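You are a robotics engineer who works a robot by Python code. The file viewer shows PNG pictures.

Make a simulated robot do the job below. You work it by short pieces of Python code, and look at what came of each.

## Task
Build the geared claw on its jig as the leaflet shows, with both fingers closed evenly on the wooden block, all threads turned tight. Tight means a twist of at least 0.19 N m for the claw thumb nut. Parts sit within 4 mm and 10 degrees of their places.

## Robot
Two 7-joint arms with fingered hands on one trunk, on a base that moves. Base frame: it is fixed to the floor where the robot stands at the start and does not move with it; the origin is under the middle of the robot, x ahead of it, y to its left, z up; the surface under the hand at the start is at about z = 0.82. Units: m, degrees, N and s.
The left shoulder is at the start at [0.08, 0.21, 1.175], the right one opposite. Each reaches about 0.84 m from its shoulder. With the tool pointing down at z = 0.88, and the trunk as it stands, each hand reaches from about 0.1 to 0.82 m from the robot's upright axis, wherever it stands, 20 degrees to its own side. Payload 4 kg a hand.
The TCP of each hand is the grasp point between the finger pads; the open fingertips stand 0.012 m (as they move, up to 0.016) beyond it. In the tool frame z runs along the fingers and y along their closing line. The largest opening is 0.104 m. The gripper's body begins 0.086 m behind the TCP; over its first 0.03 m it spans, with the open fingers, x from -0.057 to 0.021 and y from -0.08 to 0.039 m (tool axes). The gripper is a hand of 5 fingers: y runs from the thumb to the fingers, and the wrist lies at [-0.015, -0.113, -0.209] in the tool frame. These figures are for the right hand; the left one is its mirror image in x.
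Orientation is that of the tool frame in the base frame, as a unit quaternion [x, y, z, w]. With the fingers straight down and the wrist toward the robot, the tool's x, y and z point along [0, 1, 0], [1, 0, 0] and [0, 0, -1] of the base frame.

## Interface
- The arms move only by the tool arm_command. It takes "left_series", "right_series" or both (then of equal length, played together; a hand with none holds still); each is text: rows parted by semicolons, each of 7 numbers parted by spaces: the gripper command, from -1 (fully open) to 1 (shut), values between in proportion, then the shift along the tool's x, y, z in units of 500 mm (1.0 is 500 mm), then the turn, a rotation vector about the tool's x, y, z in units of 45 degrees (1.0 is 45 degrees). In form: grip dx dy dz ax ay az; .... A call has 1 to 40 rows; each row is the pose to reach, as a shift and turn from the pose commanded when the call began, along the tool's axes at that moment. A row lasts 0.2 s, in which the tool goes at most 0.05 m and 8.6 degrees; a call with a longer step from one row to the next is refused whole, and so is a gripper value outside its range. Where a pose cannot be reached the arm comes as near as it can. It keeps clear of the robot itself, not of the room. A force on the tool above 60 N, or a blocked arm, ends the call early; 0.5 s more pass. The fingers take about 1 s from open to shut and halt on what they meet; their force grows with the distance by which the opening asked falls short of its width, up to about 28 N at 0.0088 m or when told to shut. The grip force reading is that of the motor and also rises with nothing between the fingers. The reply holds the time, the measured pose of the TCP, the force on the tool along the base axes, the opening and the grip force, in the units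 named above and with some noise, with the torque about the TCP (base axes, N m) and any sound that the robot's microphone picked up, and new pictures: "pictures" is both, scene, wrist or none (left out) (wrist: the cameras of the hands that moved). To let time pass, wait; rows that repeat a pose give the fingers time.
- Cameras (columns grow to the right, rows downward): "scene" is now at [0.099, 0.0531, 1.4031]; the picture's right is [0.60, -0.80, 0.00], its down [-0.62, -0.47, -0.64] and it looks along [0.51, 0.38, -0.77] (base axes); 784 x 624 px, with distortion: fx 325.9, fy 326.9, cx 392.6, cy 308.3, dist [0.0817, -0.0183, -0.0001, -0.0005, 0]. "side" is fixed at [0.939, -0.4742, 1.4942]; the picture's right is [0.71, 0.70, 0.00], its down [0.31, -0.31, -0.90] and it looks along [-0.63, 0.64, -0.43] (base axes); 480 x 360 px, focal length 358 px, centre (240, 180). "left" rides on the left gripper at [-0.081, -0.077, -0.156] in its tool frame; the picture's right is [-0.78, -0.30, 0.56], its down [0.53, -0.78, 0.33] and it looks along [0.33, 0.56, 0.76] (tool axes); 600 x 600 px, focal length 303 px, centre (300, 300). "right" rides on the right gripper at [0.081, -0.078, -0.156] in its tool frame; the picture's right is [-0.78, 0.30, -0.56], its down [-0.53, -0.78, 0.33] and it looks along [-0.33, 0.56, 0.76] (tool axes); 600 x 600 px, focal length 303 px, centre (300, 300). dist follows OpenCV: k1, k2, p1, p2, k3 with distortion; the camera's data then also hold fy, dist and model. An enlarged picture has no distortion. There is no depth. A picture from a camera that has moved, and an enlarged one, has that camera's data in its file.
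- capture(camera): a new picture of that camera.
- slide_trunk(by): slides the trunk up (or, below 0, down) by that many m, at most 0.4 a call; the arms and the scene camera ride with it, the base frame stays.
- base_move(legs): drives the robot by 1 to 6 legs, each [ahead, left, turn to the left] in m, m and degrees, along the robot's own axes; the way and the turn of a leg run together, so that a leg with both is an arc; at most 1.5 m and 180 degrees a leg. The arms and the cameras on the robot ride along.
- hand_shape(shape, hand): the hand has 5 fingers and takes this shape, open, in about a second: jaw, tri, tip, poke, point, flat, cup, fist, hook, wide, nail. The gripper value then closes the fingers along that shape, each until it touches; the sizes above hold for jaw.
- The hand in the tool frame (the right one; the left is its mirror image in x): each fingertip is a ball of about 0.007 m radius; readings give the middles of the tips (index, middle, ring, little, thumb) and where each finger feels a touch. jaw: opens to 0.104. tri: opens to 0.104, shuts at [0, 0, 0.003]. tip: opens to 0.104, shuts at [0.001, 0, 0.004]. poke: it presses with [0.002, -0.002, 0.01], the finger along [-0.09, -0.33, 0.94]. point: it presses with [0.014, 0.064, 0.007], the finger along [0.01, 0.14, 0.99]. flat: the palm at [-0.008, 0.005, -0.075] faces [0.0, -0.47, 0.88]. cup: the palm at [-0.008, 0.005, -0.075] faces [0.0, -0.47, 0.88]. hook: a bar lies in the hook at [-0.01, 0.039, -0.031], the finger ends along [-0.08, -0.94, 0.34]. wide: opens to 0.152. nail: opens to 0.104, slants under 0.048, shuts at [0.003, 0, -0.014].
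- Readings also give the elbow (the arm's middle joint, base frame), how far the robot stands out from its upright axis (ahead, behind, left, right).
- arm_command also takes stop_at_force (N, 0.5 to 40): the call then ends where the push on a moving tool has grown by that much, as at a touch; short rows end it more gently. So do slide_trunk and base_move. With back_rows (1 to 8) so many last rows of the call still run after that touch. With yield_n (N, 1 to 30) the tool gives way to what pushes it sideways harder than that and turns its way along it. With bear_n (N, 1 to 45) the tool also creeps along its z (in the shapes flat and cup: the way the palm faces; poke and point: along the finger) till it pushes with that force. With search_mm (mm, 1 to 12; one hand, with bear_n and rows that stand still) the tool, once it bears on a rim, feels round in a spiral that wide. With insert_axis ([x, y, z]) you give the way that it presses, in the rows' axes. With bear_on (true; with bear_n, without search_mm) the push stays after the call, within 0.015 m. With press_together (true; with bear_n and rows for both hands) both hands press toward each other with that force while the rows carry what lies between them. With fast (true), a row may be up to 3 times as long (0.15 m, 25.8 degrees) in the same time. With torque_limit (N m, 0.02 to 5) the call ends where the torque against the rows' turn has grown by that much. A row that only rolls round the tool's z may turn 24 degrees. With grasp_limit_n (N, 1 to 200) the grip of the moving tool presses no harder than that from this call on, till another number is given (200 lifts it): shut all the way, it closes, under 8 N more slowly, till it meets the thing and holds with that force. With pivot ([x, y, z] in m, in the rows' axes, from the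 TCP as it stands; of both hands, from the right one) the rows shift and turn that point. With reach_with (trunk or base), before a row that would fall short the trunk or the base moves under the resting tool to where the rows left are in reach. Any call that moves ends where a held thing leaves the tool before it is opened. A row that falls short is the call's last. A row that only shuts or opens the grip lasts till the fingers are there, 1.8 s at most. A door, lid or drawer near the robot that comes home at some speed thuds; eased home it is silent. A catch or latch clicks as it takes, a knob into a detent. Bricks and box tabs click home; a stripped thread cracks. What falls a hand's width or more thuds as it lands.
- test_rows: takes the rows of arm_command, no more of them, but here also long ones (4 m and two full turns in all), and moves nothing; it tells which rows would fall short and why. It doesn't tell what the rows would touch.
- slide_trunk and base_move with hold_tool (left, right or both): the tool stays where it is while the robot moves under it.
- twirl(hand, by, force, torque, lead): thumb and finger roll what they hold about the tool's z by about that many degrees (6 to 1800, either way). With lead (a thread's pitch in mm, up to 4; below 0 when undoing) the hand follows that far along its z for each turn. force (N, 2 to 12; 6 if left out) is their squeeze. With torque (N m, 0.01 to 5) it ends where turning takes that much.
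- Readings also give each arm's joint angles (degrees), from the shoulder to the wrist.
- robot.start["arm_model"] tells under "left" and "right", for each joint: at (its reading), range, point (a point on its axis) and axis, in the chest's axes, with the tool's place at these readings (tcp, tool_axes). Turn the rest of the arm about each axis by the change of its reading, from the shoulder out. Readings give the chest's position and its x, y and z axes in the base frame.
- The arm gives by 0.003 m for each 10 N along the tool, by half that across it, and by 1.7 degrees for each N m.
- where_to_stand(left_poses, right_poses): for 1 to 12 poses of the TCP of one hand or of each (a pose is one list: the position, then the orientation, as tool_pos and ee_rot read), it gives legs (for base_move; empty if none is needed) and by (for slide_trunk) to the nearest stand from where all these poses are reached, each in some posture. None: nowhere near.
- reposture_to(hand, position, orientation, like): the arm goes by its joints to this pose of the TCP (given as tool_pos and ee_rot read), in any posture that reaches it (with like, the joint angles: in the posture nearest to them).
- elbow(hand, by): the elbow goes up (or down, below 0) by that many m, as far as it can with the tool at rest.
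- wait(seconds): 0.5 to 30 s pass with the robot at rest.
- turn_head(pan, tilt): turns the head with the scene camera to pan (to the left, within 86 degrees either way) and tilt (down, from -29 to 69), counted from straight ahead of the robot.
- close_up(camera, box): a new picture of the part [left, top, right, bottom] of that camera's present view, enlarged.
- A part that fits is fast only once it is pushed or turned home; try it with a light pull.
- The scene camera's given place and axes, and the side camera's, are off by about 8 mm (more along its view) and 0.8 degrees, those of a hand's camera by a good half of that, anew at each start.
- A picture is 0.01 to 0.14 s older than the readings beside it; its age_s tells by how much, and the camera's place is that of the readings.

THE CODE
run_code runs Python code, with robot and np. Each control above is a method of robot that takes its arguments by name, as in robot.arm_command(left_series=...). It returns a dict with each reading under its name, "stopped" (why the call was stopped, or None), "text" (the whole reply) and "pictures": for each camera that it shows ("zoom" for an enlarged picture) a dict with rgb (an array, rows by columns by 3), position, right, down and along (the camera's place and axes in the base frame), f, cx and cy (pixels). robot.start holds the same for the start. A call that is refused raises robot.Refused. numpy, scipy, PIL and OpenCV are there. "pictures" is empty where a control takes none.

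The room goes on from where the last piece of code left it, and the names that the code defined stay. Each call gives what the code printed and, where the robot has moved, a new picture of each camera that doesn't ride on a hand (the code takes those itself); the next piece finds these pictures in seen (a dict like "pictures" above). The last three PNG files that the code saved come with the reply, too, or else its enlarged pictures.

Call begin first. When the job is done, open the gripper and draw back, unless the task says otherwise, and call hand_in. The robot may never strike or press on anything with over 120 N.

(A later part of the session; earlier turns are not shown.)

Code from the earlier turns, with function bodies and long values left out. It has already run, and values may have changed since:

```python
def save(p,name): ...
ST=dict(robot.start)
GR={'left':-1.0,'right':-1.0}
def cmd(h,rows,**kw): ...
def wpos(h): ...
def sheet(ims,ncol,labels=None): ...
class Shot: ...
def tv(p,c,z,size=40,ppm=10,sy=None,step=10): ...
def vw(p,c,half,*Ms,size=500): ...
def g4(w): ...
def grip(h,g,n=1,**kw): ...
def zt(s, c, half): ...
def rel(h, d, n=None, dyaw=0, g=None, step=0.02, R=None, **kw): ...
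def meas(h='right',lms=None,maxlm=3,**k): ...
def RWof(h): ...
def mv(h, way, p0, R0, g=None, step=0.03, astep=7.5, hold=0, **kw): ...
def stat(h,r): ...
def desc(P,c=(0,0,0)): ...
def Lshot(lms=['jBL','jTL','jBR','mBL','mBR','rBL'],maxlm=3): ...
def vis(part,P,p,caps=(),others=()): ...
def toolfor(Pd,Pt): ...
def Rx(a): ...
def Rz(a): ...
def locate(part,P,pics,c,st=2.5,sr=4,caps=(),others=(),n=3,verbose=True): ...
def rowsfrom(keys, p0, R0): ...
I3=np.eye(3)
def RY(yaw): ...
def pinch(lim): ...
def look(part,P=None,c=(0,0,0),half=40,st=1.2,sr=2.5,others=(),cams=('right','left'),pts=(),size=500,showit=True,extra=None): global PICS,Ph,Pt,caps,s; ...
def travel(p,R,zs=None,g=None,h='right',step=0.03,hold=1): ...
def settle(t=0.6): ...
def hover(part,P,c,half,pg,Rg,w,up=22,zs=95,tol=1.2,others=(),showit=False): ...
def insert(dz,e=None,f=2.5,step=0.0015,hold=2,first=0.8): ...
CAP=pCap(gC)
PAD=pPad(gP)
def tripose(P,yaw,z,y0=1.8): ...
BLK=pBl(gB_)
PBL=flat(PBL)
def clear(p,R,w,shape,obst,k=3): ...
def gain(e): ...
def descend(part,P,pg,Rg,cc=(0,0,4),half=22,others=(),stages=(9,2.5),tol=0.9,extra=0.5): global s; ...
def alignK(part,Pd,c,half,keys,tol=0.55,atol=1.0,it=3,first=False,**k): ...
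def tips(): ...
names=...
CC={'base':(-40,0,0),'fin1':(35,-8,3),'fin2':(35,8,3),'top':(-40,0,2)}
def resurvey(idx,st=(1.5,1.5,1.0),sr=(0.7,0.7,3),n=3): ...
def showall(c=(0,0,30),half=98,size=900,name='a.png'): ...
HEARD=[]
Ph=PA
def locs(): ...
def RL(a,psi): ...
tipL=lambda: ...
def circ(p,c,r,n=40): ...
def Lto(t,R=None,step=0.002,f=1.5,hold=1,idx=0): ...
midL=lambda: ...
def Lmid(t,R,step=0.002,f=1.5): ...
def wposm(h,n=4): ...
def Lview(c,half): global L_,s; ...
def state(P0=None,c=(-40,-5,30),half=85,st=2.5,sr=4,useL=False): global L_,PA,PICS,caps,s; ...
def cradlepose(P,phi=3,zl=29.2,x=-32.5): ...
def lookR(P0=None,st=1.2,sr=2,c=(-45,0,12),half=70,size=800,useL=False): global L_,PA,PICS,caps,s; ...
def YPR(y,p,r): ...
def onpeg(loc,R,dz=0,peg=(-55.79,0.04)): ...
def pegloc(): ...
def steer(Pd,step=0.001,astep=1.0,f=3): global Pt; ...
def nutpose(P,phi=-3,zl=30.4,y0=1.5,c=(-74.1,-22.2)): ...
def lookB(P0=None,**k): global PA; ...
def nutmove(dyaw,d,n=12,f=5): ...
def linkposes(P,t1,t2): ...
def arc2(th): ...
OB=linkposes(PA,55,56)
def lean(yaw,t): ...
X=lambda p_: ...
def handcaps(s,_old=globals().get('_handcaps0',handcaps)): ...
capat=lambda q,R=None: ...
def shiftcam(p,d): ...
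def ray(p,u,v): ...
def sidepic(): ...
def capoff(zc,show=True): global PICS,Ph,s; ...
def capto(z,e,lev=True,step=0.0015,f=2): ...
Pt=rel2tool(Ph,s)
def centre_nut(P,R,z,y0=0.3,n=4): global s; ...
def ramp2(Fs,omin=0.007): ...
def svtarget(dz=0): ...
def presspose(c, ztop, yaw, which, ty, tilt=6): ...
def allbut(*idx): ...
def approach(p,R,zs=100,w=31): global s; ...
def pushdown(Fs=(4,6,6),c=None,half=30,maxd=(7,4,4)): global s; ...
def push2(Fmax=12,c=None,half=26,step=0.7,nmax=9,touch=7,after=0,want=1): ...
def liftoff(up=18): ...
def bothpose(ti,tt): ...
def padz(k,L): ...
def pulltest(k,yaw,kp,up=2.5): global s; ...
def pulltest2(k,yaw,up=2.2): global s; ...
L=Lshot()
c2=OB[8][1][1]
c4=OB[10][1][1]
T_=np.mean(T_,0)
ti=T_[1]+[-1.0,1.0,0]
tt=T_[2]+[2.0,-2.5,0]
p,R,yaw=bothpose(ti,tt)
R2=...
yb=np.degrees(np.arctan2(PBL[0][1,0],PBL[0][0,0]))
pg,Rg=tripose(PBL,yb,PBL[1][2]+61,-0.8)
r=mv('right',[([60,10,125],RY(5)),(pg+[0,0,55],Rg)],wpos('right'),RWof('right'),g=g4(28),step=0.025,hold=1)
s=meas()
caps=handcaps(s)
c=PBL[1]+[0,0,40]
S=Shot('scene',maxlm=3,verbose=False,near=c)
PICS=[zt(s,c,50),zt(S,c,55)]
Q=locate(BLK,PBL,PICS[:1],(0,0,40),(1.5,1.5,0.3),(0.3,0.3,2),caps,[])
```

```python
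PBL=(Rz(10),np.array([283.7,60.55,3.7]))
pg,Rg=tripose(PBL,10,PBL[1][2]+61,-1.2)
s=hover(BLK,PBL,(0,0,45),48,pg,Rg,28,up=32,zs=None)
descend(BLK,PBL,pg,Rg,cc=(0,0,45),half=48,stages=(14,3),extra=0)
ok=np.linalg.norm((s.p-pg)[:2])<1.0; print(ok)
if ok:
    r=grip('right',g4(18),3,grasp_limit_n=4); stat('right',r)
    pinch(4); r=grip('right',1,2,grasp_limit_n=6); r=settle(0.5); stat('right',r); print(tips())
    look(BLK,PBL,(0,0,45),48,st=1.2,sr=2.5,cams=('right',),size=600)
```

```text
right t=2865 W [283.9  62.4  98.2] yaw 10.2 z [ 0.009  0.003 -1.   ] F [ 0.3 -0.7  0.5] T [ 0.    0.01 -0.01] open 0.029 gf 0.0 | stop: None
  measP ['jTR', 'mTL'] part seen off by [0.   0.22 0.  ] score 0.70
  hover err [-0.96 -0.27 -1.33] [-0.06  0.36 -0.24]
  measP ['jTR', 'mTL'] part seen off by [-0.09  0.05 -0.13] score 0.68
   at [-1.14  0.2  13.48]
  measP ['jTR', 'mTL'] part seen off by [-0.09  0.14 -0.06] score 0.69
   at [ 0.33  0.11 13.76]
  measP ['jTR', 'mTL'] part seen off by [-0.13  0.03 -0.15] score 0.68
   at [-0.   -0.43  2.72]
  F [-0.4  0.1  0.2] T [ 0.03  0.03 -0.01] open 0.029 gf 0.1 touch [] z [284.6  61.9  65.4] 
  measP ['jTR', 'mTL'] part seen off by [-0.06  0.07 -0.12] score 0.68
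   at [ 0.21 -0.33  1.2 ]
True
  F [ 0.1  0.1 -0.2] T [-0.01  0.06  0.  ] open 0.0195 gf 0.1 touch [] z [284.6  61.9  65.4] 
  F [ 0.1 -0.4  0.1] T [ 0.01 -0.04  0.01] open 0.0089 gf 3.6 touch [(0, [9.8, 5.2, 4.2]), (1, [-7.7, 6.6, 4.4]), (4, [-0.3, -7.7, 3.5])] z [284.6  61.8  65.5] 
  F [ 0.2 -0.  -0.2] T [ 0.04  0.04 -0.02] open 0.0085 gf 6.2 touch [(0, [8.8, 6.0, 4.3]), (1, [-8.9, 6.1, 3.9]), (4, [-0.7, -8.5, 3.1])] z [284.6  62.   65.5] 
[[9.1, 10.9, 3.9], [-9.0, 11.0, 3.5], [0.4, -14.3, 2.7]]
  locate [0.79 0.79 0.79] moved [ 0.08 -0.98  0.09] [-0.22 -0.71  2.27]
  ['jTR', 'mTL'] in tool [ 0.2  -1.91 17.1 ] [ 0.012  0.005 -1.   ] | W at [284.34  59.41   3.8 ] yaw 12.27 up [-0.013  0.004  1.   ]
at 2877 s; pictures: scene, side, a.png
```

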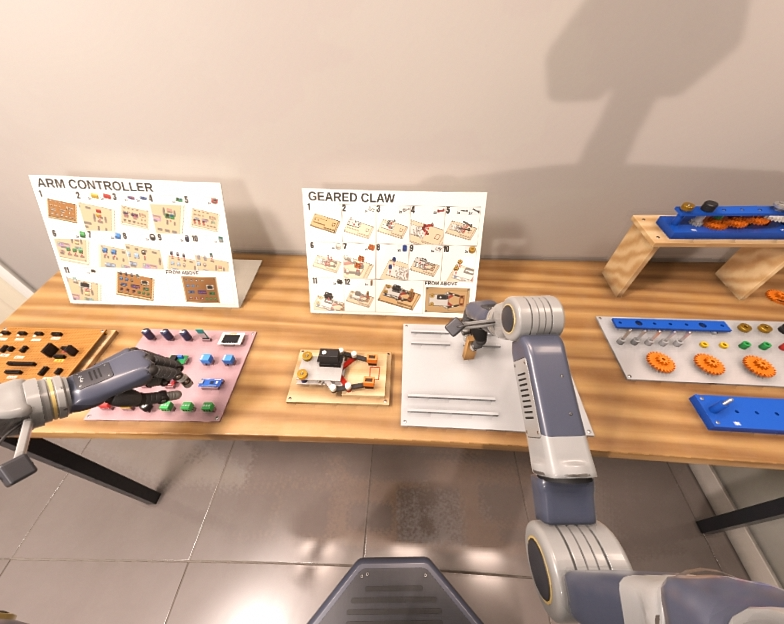

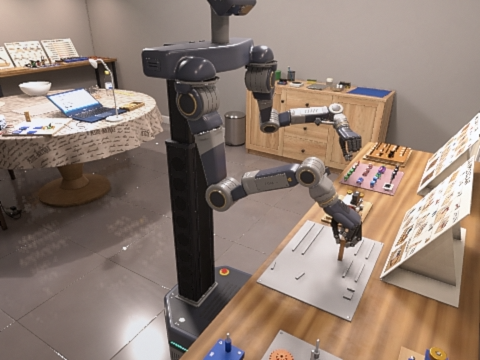

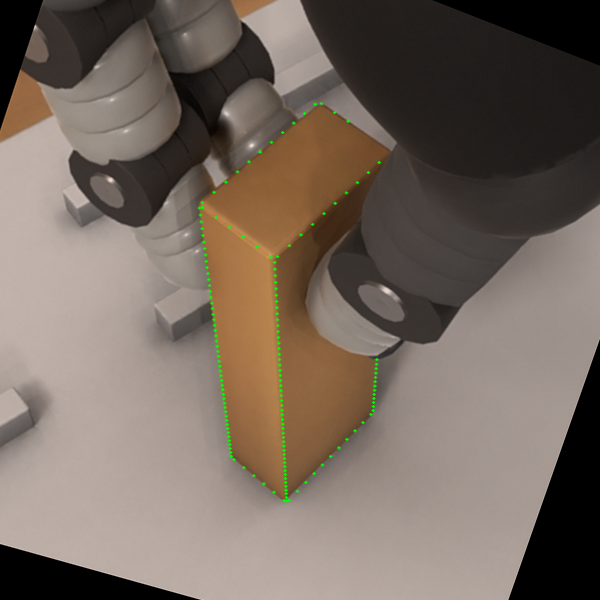

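```python
r=rel('right',[0,0,12],step=0.003,hold=1); stat('right',r); r=rel('right',[0,0,46],step=0.01,hold=1); stat('right',r); settle(0.6)
look(BLK,None,(0,0,45),48,st=1.5,sr=3,cams=('right',),showit=False)
def blktarget(z): return (Rz(90),np.array([72.8,0,z]))
p,R=toolfor(blktarget(56),Pt); print(p)
r=mv('right',[([200,30,124],RY(50)),(np.r_[p[:2],124],R)],s.p,s.Rt,step=0.018,astep=6,hold=1); stat('right',r); assert not r['stopped']
r=mv('right',[(p,R)],np.r_[p[:2],124],R,step=0.003,hold=1,stop_at_force=2.5); stat('right',r); settle(0.6)
look(BLK,None,(0,0,38),50,st=2,sr=3,others=OB,size=700,pts=[(0,0,0)]); print(ST['right_joint angles'])
```

```text
F [-0.4 -0.3 -0.3] T [ 0.02  0.01 -0.03] open 0.0085 gf 5.7 touch [(0, [9.1, 6.2, 3.5]), (1, [-9.1, 6.8, 4.1]), (4, [0.0, -7.8, 3.1])] z [283.4  62.4  76.9] 
  F [-0.6 -0.6 -0.3] T [ 0.01 -0.   -0.02] open 0.0077 gf 5.9 touch [(0, [9.1, 5.5, 4.3]), (1, [-8.9, 6.1, 3.9]), (4, [0.0, -7.4, 2.0])] z [283.7  60.7 123.4] 
  locate [0.82 0.82 0.82] moved [ 0.2  -0.09 -0.12] [ 1.03 -0.35  0.58]
  ['jTR', 'mTL'] in tool [ 0.02 -2.03 17.22] [ 0.021 -0.012 -1.   ] | W at [284.42  60.14  61.2 ] yaw 12.87 up [-0.02  -0.013  1.   ]
[ 70.5841   0.4839 118.186 ]
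  F [ 0.2  0.8 -0.3] T [ 0.03  0.01 -0.03] open 0.0074 gf 6.2 touch [(0, [7.6, 4.7, 4.3]), (1, [-8.5, 5.2, 3.7]), (4, [-0.7, -7.8, 3.3])] z [ 70.6   2.6 123.2] 
  F [ 0.2 -0.7 -0.3] T [ 0.01 -0.02 -0.03] open 0.0074 gf 6.0 touch [(0, [7.8, 5.4, 4.1]), (1, [-9.2, 5.2, 3.7]), (4, [-0.2, -7.3, 2.8])] z [ 70.3   2.1 117.7] 
  locate [0.67 0.67 0.61] moved [ 0.23 -0.1  -0.38] [-1.24 -0.92 -4.89]
  ['mBL', 'jBR', 'rBR'] in tool [-0.04 -2.18 24.6 ] [-0.001  0.004 -1.   ] | W at [72.62 -0.12 55.17] yaw 84.96 up [-0.015  0.024  1.   ] [72.62 -0.12 55.17]
[-8.6, 42.0, -15.0, 72.6, 42.3, -93.2, -52.1]
at 2885 s; pictures: scene, side, a.png
```

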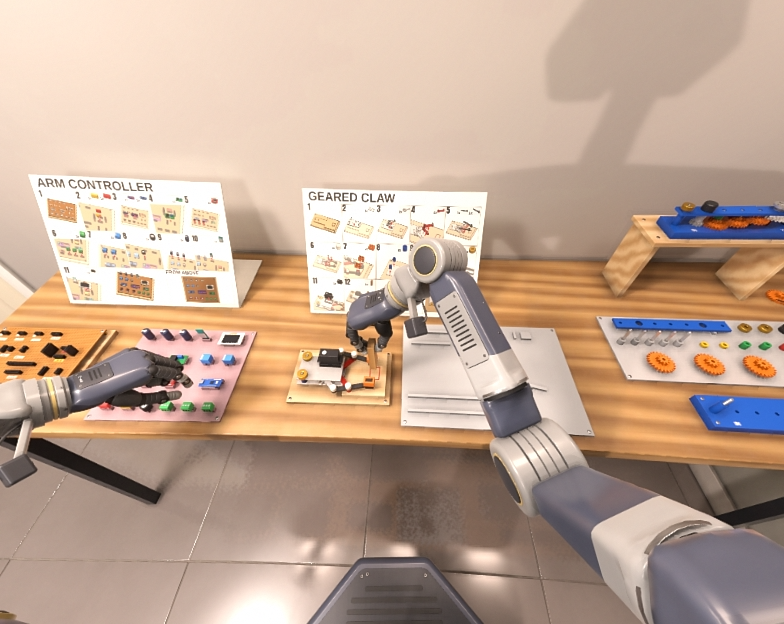

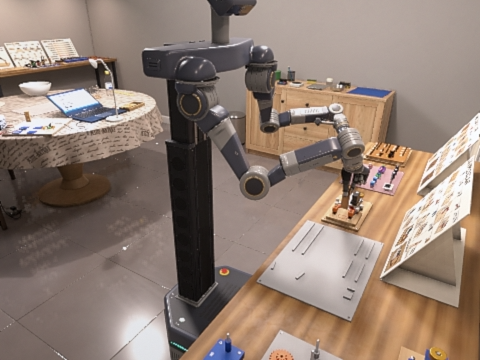

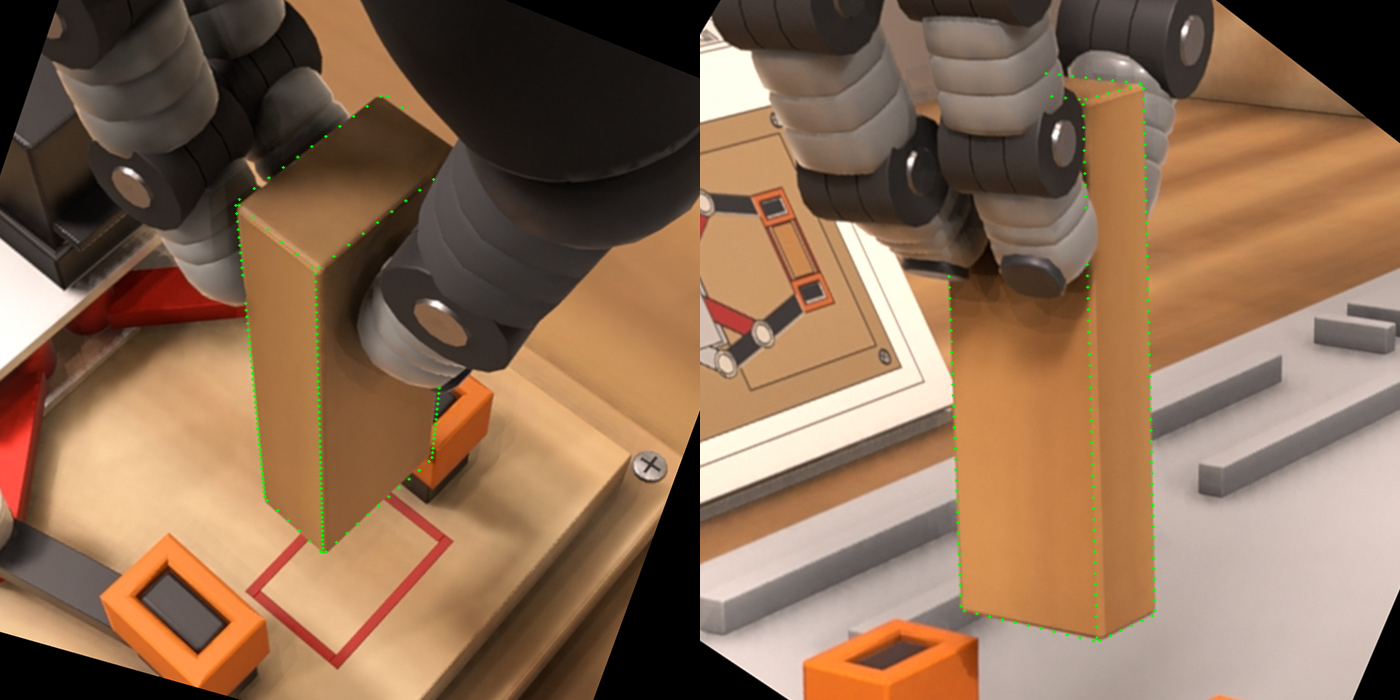

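```python
save(tv(zt(s,[72,0,19.3],35),(72.8,0),19.3,size=50,ppm=12,step=10),'b.png')
p,R=toolfor(blktarget(50),Pt)
r=mv('right',[(p+[0,0,2],R),(p,R)],s.p,s.Rt,step=0.003,astep=3,hold=1,stop_at_force=2.5); settle(0.5)
look(BLK,None,(0,0,38),50,st=1.5,sr=3,others=OB,showit=False)
p,R=toolfor(blktarget(24),Pt)
r=mv('right',[(np.r_[p[:2],s.p[2]-2],R),(p,R)],s.p,s.Rt,step=0.003,astep=3,hold=1,stop_at_force=2); stat('right',r); settle(0.6)
KB=[(-12,0,0),(12,0,0)]
e=alignK(BLK,blktarget(23.5),(0,0,38),50,KB,tol=0.7,atol=1.5,it=2,first=True,st=1.5,sr=3,others=OB,size=700)
```

```text
locate [0.65 0.61 0.61] moved [-0.14 -0.54  0.04] [-1.34 -0.36  0.39]
  ['mBL', 'jBR', 'rBR'] in tool [ 0.49 -2.02 24.56] [-0.025  0.01  -1.   ] | W at [72.39 -1.51 50.39] yaw 90.40 up [-0.001  0.023  1.   ]
  F [ 0.  -0.3 -0.6] T [-0.01  0.01  0.02] open 0.0079 gf 6.2 touch [(0, [9.2, 5.1, 4.3]), (1, [-8.6, 5.7, 3.5]), (4, [-0.4, -8.0, 1.9])] z [71.9  1.4 86.4] 
  locate [0.64 0.64 0.64] moved [-0.25  0.2   0.14] [ 1.58  0.91 -0.74]
  ['mBL', 'jBR', 'rBR'] in tool [ 0.28 -1.77 24.43] [ 0.004 -0.005 -1.   ] | W at [72.56  1.47 24.51] yaw 89.16 up [ 0.015 -0.025  1.   ]
  align err [[-0.41, 1.48, 0.7], [-0.06, 1.47, 1.31]] [-1.45 -0.86  0.83]
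  locate [0.66 0.66 0.66] moved [-0.03  0.09  0.09] [ 0.45  0.26 -0.49]
  ['mBL', 'jBR', 'rBR'] in tool [ 0.19 -1.74 24.34] [ 0.012 -0.009 -1.   ] | W at [73.    0.69 23.33] yaw 89.52 up [ 0.001 -0.008  1.   ]
  align err [[0.1, 0.69, -0.27], [0.3, 0.69, -0.07]] [-0.48 -0.09  0.48]
  locate [0.61 0.6  0.6 ] moved [ 0.22 -0.33 -0.11] [-1.52 -1.23  0.19]
  ['mBL', 'jBR', 'rBR'] in tool [ 0.53 -1.94 24.45] [-0.016  0.011 -1.   ] | W at [73.1  -0.39 22.77] yaw 90.18 up [-0.021  0.019  1.   ]
  align err [[0.34, -0.39, -0.51], [0.26, -0.39, -0.96]] [ 1.08  1.22 -0.2 ]
at 2893 s; pictures: scene, side, b.png, a.png
```

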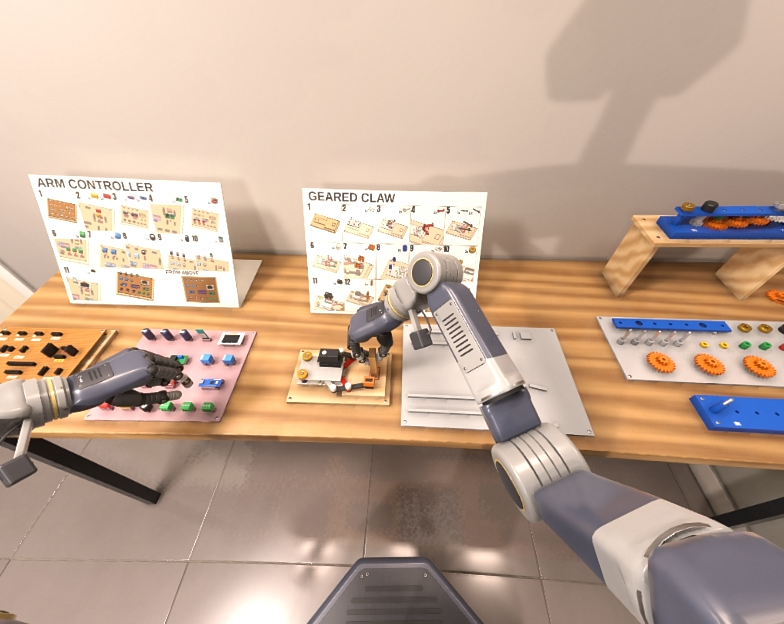

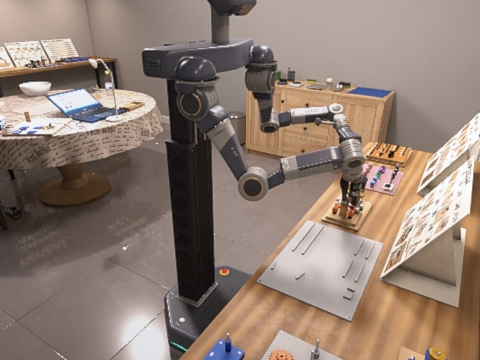

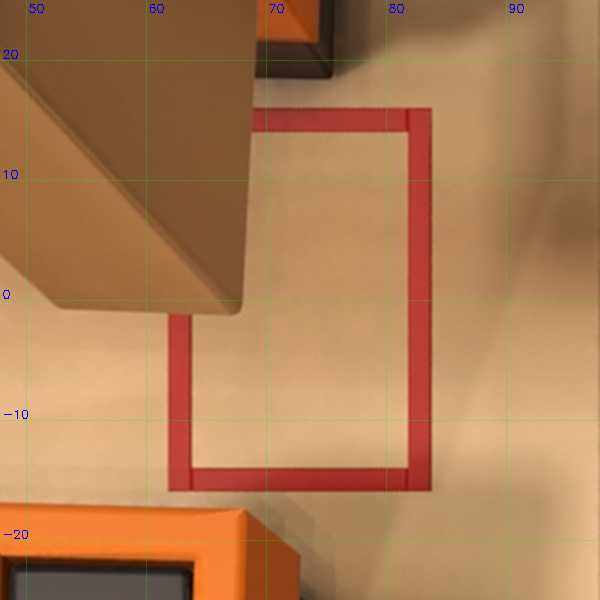

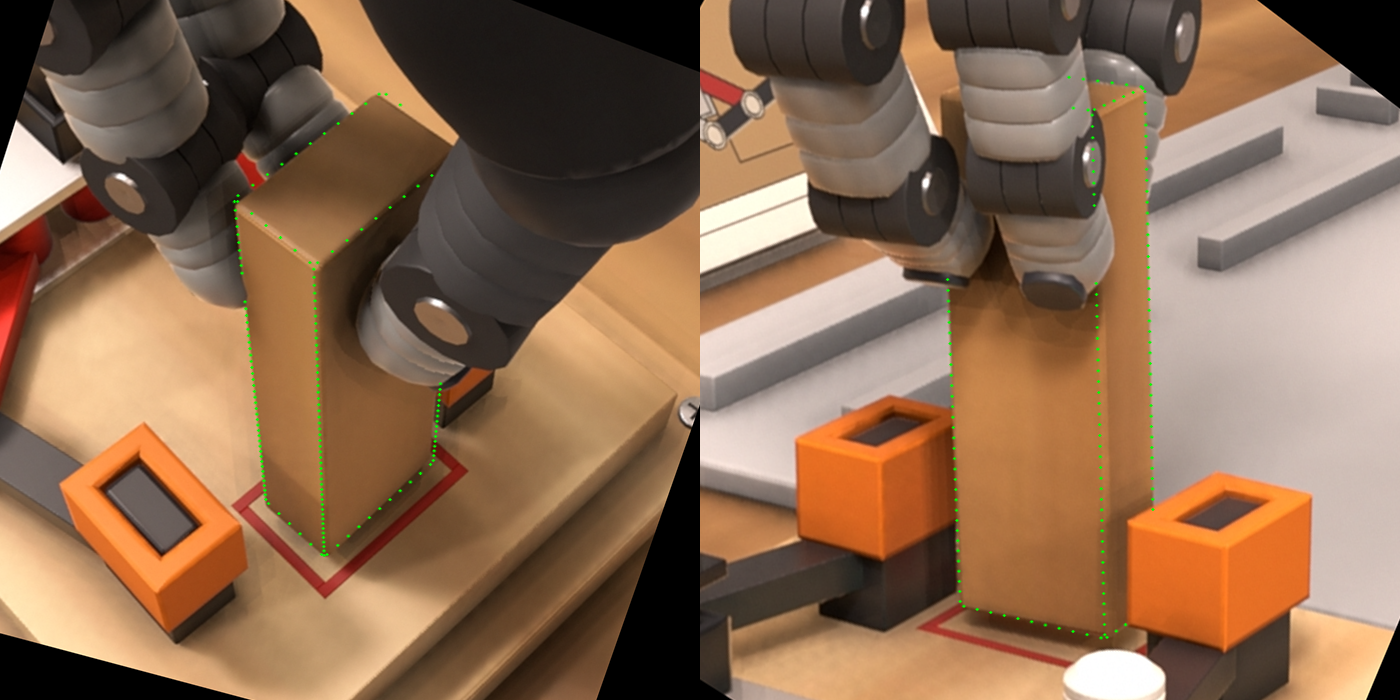

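```python
r=insert(4.3,None,f=1.8,step=0.0008); r=settle(0.6); stat('right',r)
look(BLK,None,(0,0,38),50,st=1.2,sr=2.5,others=OB,showit=False)
if Ph[1][2]>20.0:
    r=rel('right',[0,0,-0.8],n=1,hold=2); r=settle(0.5); stat('right',r); look(BLK,None,(0,0,38),50,st=1.2,sr=2.5,others=OB,showit=False)
if Ph[1][2]<20.2 and Ph[0][2,2]>np.cos(np.radians(3.5)):
    r=grip('right',1,2,grasp_limit_n=3); r=grip('right',g4(16),4); stat('right',r); r=grip('right',g4(32),4); stat('right',r)
    r=rel('right',[0,0,42],step=0.006,hold=1); stat('right',r); settle(0.6)
    PB=look(BLK,blktarget(19.3),(0,0,38),52,st=1.5,sr=(1,1,3),others=OB,size=700); print(HEARD[-1:])
```

```text
F [ 0.7 -0.2  0.8] T [-0.01  0.04 -0.01] open 0.008 gf 5.7 touch [(0, [8.8, 5.9, 3.6]), (1, [-9.3, 5.9, 3.5]), (4, [0.9, -8.0, 2.8])] z [70.7  1.6 81.3] 
  F [ 0.2 -0.1  0.6] T [0.03 0.01 0.01] open 0.0083 gf 6.2 touch [(0, [8.2, 6.5, 3.6]), (1, [-9.0, 5.7, 4.1]), (4, [-0.1, -8.1, 2.8])] z [70.7  1.7 81.4] 
  locate [0.63 0.61 0.61] moved [0.05 0.3  0.07] [-0.22 -0.27 -0.11]
  ['mBL', 'jBR', 'rBR'] in tool [ 0.24 -2.01 24.38] [-0.02   0.015 -1.   ] | W at [74.06 -0.21 19.75] yaw 90.09 up [-0.027  0.023  0.999]
  F [0.1 0.1 0.3] T [ 0.01 -0.01 -0.01] open 0.0148 gf 0.0 touch [] z [70.7  1.7 81.1] 
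  F [-0.2  0.   0.2] T [0.01 0.01 0.03] open 0.0301 gf 0.0 touch [] z [70.6  1.8 81. ] 
  F [-0.3 -0.   0.2] T [-0.01  0.    0.02] open 0.0301 gf 0.0 touch [] z [ 71.7   1.9 123.4] 
  locate [0.55 0.55 0.55] moved [ 0.45  1.24 -0.55] [0.06 0.11 2.5 ]
  ['mBL', 'jBR', 'rBR'] in tool [ 0.35 -1.49 66.08] [ 0.005 -0.011 -1.   ] | W at [73.18  1.28 18.75] yaw 92.50 up [ 0.002 -0.001  1.   ]
[(2752.5, 'snap')]
at 2901 s; pictures: scene, side, a.png
```

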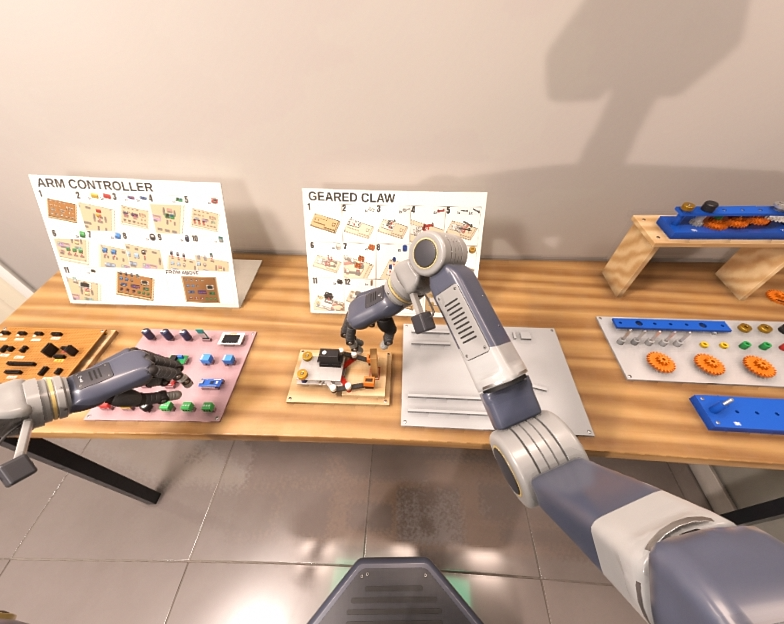

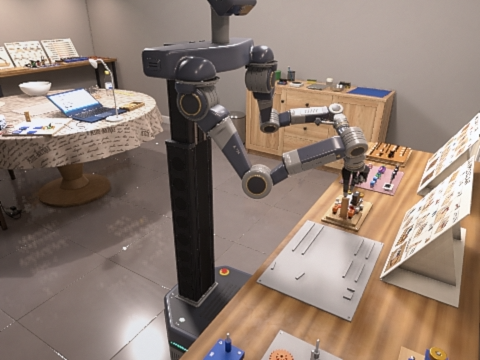

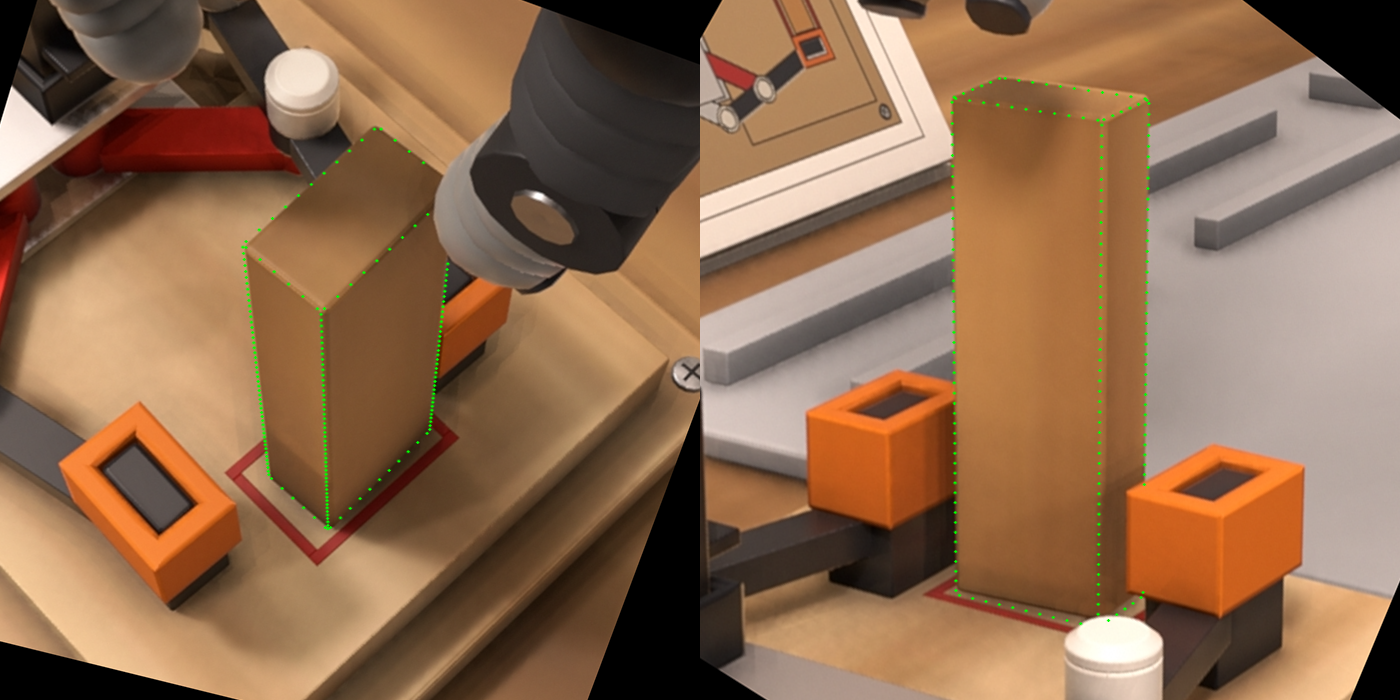

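```python
r=rel('right',[0,0,14],step=0.008,hold=1)
r=mv('right',[([68,-3,138],RY(0))],wpos('right'),RWof('right'),g=g4(84),step=0.02,astep=7,hold=1); stat('right',r); r=grip('right',g4(84),3); settle(0.6)
if len(OB)==19: OB.append((BLK,(Rz(91.5),np.array([73.5,0.8,19.3])))); names.append('block'); CC['block']=(0,0,38)
s=meas(); L=Lshot(); caps=handcaps(s); PICS=[zt(s,[40,-3,45],85),zt(L,[40,-3,45],85)]
resurvey([19,11,12,9,10,7,8],st=(1.5,1.5,0.25),sr=(0.4,0.4,3),n=3); showall(c=(40,-3,45),half=80,size=750)
for pp,w in (((66.5,-3.5,43.8),84),((66.5,-1,43.8),76),((68,0,43.8),62),((72.8,0,43.8),52)):
    print(pp,w,clear(np.array(pp),RY(0),w,'tri',allbut(),5))
print(ST['right_opening'],tips())
```

```text
F [ 0.1 -0.8  1. ] T [0.   0.02 0.  ] open 0.0864 gf 0.1 touch [] z [ 69.9  -2.6 137.2] 
 block at [73.43  1.39 19.27] yaw 95.86 up [-0.006 -0.007  1.   ] moved [-0.1  0.6 -0. ] 0.64
  pad1 at [66.85 24.19 32.05] yaw -0.86 up [-0.011  0.005  1.   ] moved [ 0.1 -0.2  0.2] 0.65
  pad2 at [ 65.11 -31.16  31.87] yaw -1.47 up [-0.008 -0.011  1.   ] moved [-0.1  0.3 -0. ] 0.63
  cap3 at [ 22.98 -40.82  32.33] yaw 2.11 up [-0.046 -0.022  0.999] moved [-0.   0.1  0. ] 0.53
  cap4 at [ -7.22 -46.38  32.46] yaw -3.49 up [-0.029 -0.003  1.   ] moved [-0.3  0.2  0. ] 0.47
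  cap1 at [25.02 35.74 32.92] yaw 0.18 up [-0.002  0.001  1.   ] moved [-0.6 -0.1  0.1] 0.61
  cap2 at [-4.9  43.57 32.43] yaw -2.26 up [-0.011 -0.009  1.   ] moved [-0.4  0.5 -0.1] 0.60
(66.5, -3.5, 43.8) 84 [('fin2', 1.3), ('fin1', 1.8), ('block', 4.4), ('pad2', 6.3), ('pad1', 6.9)]
(66.5, -1, 43.8) 76 [('pad2', -0.2), ('fin1', 0.7), ('fin2', 1.2), ('block', 4.7), ('pad1', 5.4)]
(68, 0, 43.8) 62 [('pad2', -8.2), ('fin2', -4.6), ('pad1', -0.6), ('fin1', 0.8), ('block', 6.3)]
(72.8, 0, 43.8) 52 [('pad2', -11.2), ('fin2', -6.5), ('pad1', -5.5), ('fin1', -0.4), ('block', 8.7)]
0.0864 [[8.8, 49.4, 4.3], [-8.5, 48.2, 4.2], [-1.2, -49.8, 3.4]]
at 2907 s; pictures: scene, side, a.png
```

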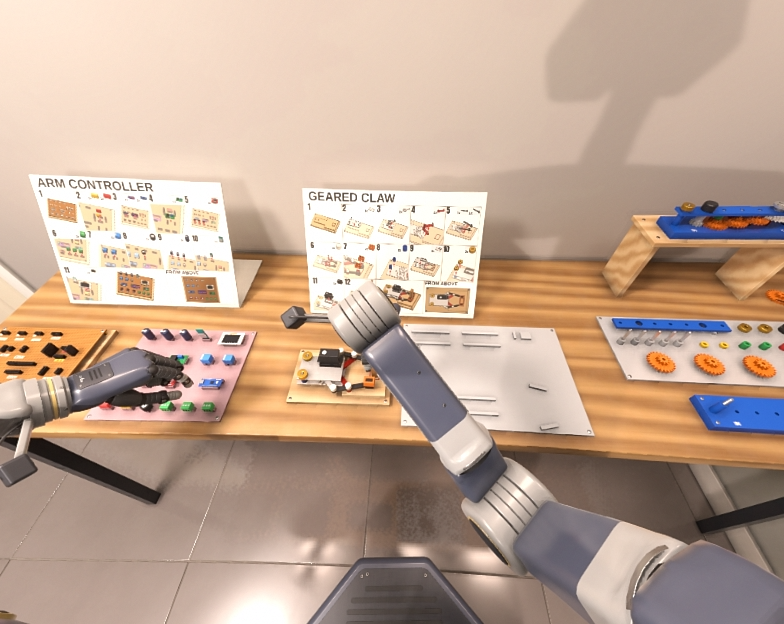

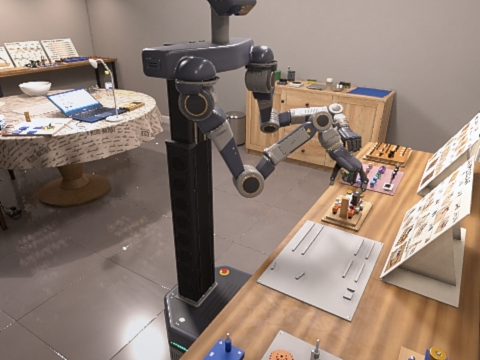

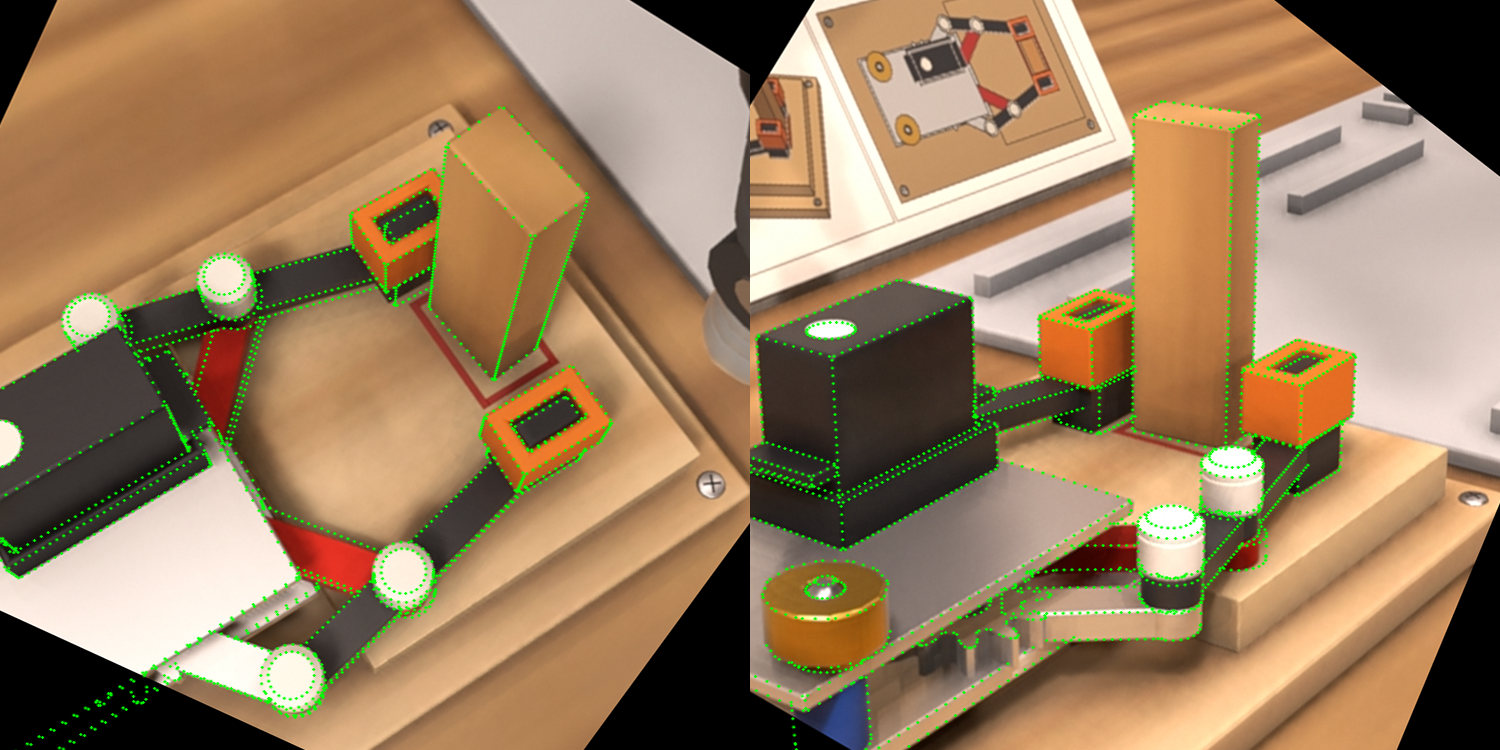

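```python
R=lean(0,-6); print(R[:,2].round(3)); pg=np.array([68.0,-3.5,44.0])
for dz in (0,10,20,30): print(dz,clear(pg+[0,0,dz],R,84,'tri',allbut(5,6),3))
r=mv('right',[(np.r_[pg[:2],112],R)],s.p,s.Rt,step=0.008,astep=3,hold=1,stop_at_force=2); settle(0.5); s=meas(); print(s.p)
for z in (78,58):
    r=mv('right',[(np.r_[s.p[:2]-gain(s.p-pg),z],R)],s.p,s.Rt,step=0.004,hold=1,stop_at_force=2); stat('right',r); settle(0.5); s=meas(); print(s.p.round(2),[o[0] for o in s.ob]); assert not r['stopped']
L=Lshot(); save(sheet([vw(zt(S_,[66,-3,62],66),[66,-3,62],62,size=750) for S_ in (s,L)],2),'a.png')
```

```text
[-0.105  0.    -0.995]
0 [('pad2', 6.3), ('pad1', 6.9), ('block', 7.6)]
10 [('pad2', 6.2), ('pad1', 6.8), ('block', 9.3)]
20 [('pad2', 6.3), ('pad1', 6.9), ('block', 9.3)]
30 [('block', 9.4), ('pad1', 14.9), ('pad2', 16.3)]
[ 67.9981  -4.1846 112.0539]
  F [ 0.1  0.5 -0.3] T [0.   0.01 0.  ] open 0.0864 gf 0.0 touch [] z [68.  -3.8 77.7] 
[68.05 -3.93 77.37] ['rTL', 'mBL', 'jTL']
  F [0.6 0.2 0.2] T [-0.01 -0.02 -0.03] open 0.0864 gf 0.0 touch [] z [66.1 -3.3 58. ] 
[67.24 -3.26 58.4 ] ['rTL', 'mBL', 'jTL']
at 2913 s; pictures: scene, side, a.png
```

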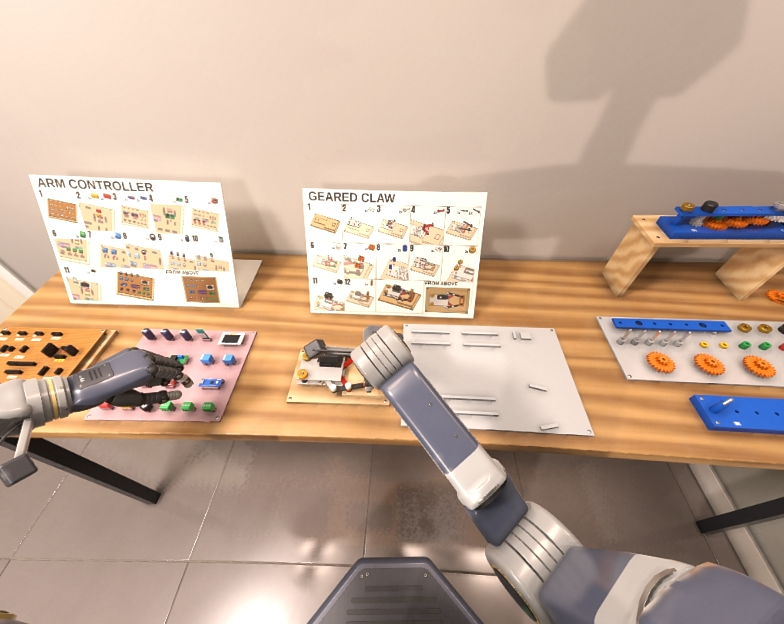

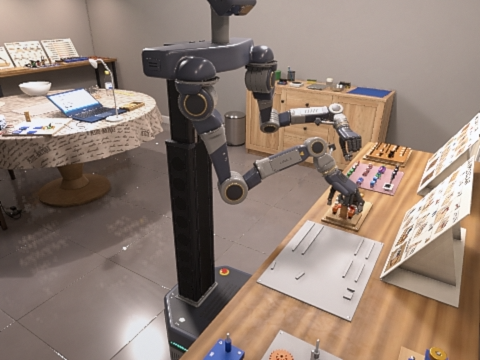

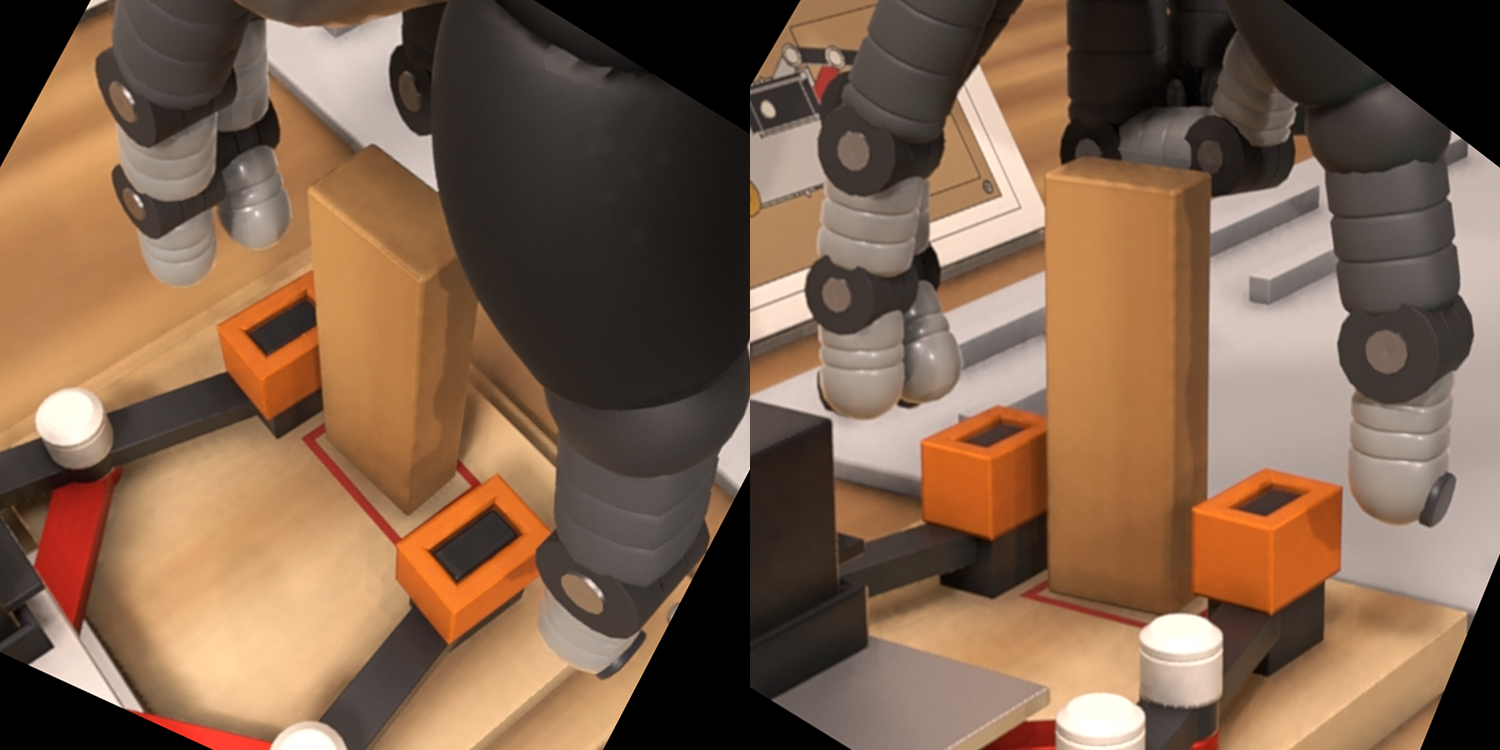

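```python
r=mv('right',[(np.r_[s.p[:2]-gain(s.p-pg),43.3],R)],s.p,s.Rt,step=0.003,hold=1,stop_at_force=2); stat('right',r); settle(0.5); s=meas(); print(s.p.round(2)); assert not r['stopped']
def seeclaw(idx=(11,12,19),size=650):
    global s,caps,PICS
    s=meas(); L=Lshot(); caps=handcaps(s); PICS=[zt(s,[45,-3,45],70),zt(L,[45,-3,45],70)]
    resurvey(idx,st=(2,2,0.25),sr=(0.4,0.4,3),n=3); print('   tcp',s.p.round(2),'open',ST['right_opening'],tips())
    save(sheet([vw(p_,[55,-3,42],52,np.vstack([vis(OB[k][0],OB[k][1],p_,caps,[o for j,o in enumerate(OB) if j!=k and j not in(3,4,5,6)]) for k in idx]),size=size) for p_ in PICS],2),'a.png')
def closeto(uv,w,n=4):
    global s
    p0=s.p; p1=np.r_[uv,43.3]; w0=(1-GR['right'])*52
    keys=[(p0+(p1-p0)*k/n,R,g4(w)) for k in range(1,n+1)]
    r=cmd('right',rowsfrom(keys+[keys[-1]]*3,s.p,s.Rt),grasp_limit_n=3,stop_at_force=4); r=settle(0.5); stat('right',r); s=meas()
closeto((67.8,-3.3),74)
closeto((68,-1.5),68)
OB[12]=(PAD,(OB[12][1][0],OB[12][1][1]+[2,3,0])); seeclaw()
```

```text
F [ 0.8 -0.6 -0.8] T [-0.01  0.    0.  ] open 0.0864 gf 0.0 touch [] z [68.4 -3.4 41.8] 
[67.99 -3.82 42.6 ]
  F [-0.2 -0.1 -0. ] T [ 0.    0.   -0.01] open 0.076 gf 0.0 touch [] z [67.5 -3.1 43.9] 
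  F [ 0.5  0.3 -0.2] T [-0.01  0.02  0.01] open 0.0695 gf 0.0 touch [] z [67.5 -0.1 43.3] 
  pad1 at [66.66 23.84 32.09] yaw -1.22 up [-0.01  -0.007  1.   ] moved [-0.2 -0.3  0. ] 0.63
  pad2 at [ 64.85 -27.    32.01] yaw 2.83 up [-0.014 -0.004  1.   ] moved [-2.3  1.2  0.1] 0.62
 block at [73.44  1.47 19.37] yaw 95.59 up [-0.002 -0.006  1.   ] moved [0.  0.1 0.1] 0.60
   tcp [68.   -1.13 43.8 ] open 0.0695 [[9.0, 41.2, 4.0], [-8.4, 41.1, 3.8], [0.2, -41.3, 3.0]]
at 2920 s; pictures: scene, side, a.png
```

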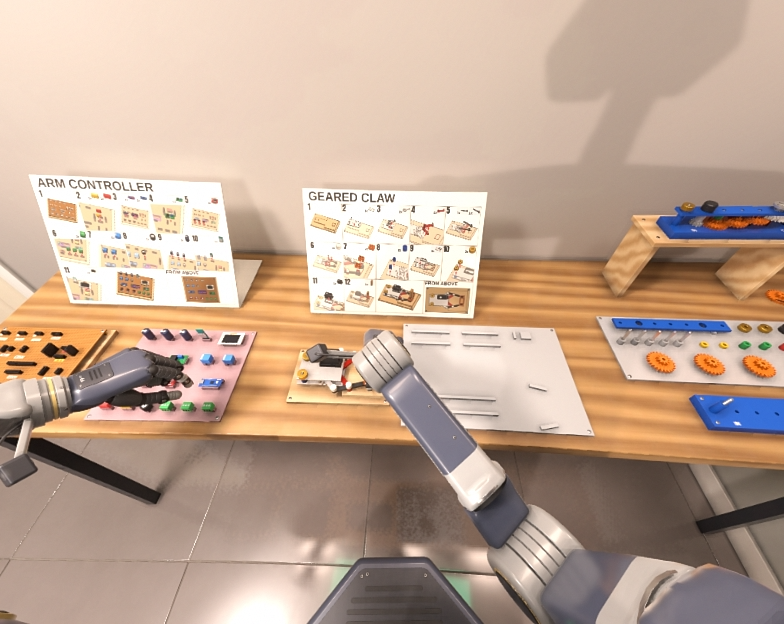

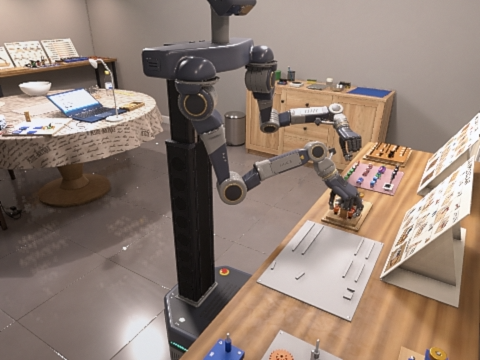

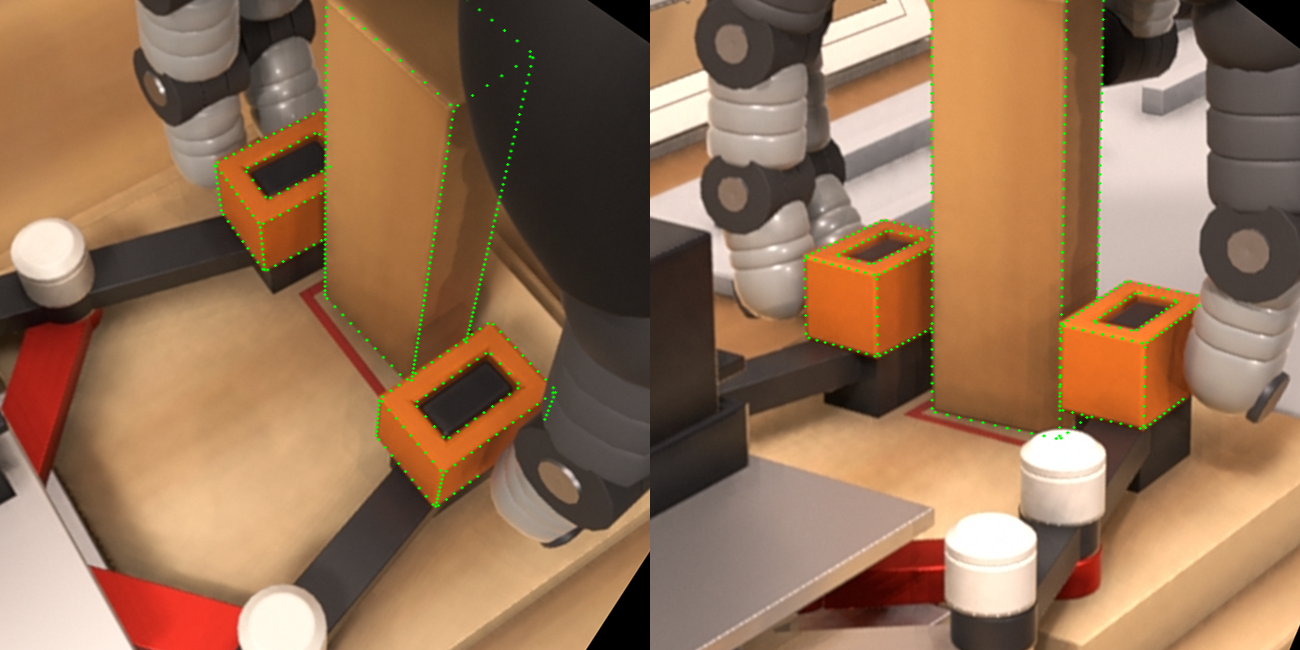

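```python
closeto((70,0.2),63)
OB[12]=(PAD,(OB[12][1][0],OB[12][1][1]+[2.5,3.5,0])); seeclaw()
```

```text
F [ 0.1 -0.2  0.7] T [-0.02  0.01 -0.01] open 0.0648 gf 0.0 touch [] z [70.4 -0.2 43.6] 
  pad1 at [66.44 22.66 32.1 ] yaw -2.05 up [-0.013 -0.008  1.   ] moved [-0.2 -1.2  0. ] 0.64
  pad2 at [ 66.9  -24.95  32.03] yaw 3.08 up [-0.015 -0.004  1.   ] moved [-0.5 -1.4  0. ] 0.59
 block at [73.42  1.37 19.44] yaw 95.72 up [-0.006 -0.007  1.   ] moved [-0.  -0.1  0.1] 0.63
   tcp [70.13 -0.17 43.54] open 0.0648 [[9.1, 38.9, 3.9], [-8.9, 38.5, 3.9], [-0.3, -40.4, 2.7]]
at 2922 s; pictures: scene, side, a.png
```

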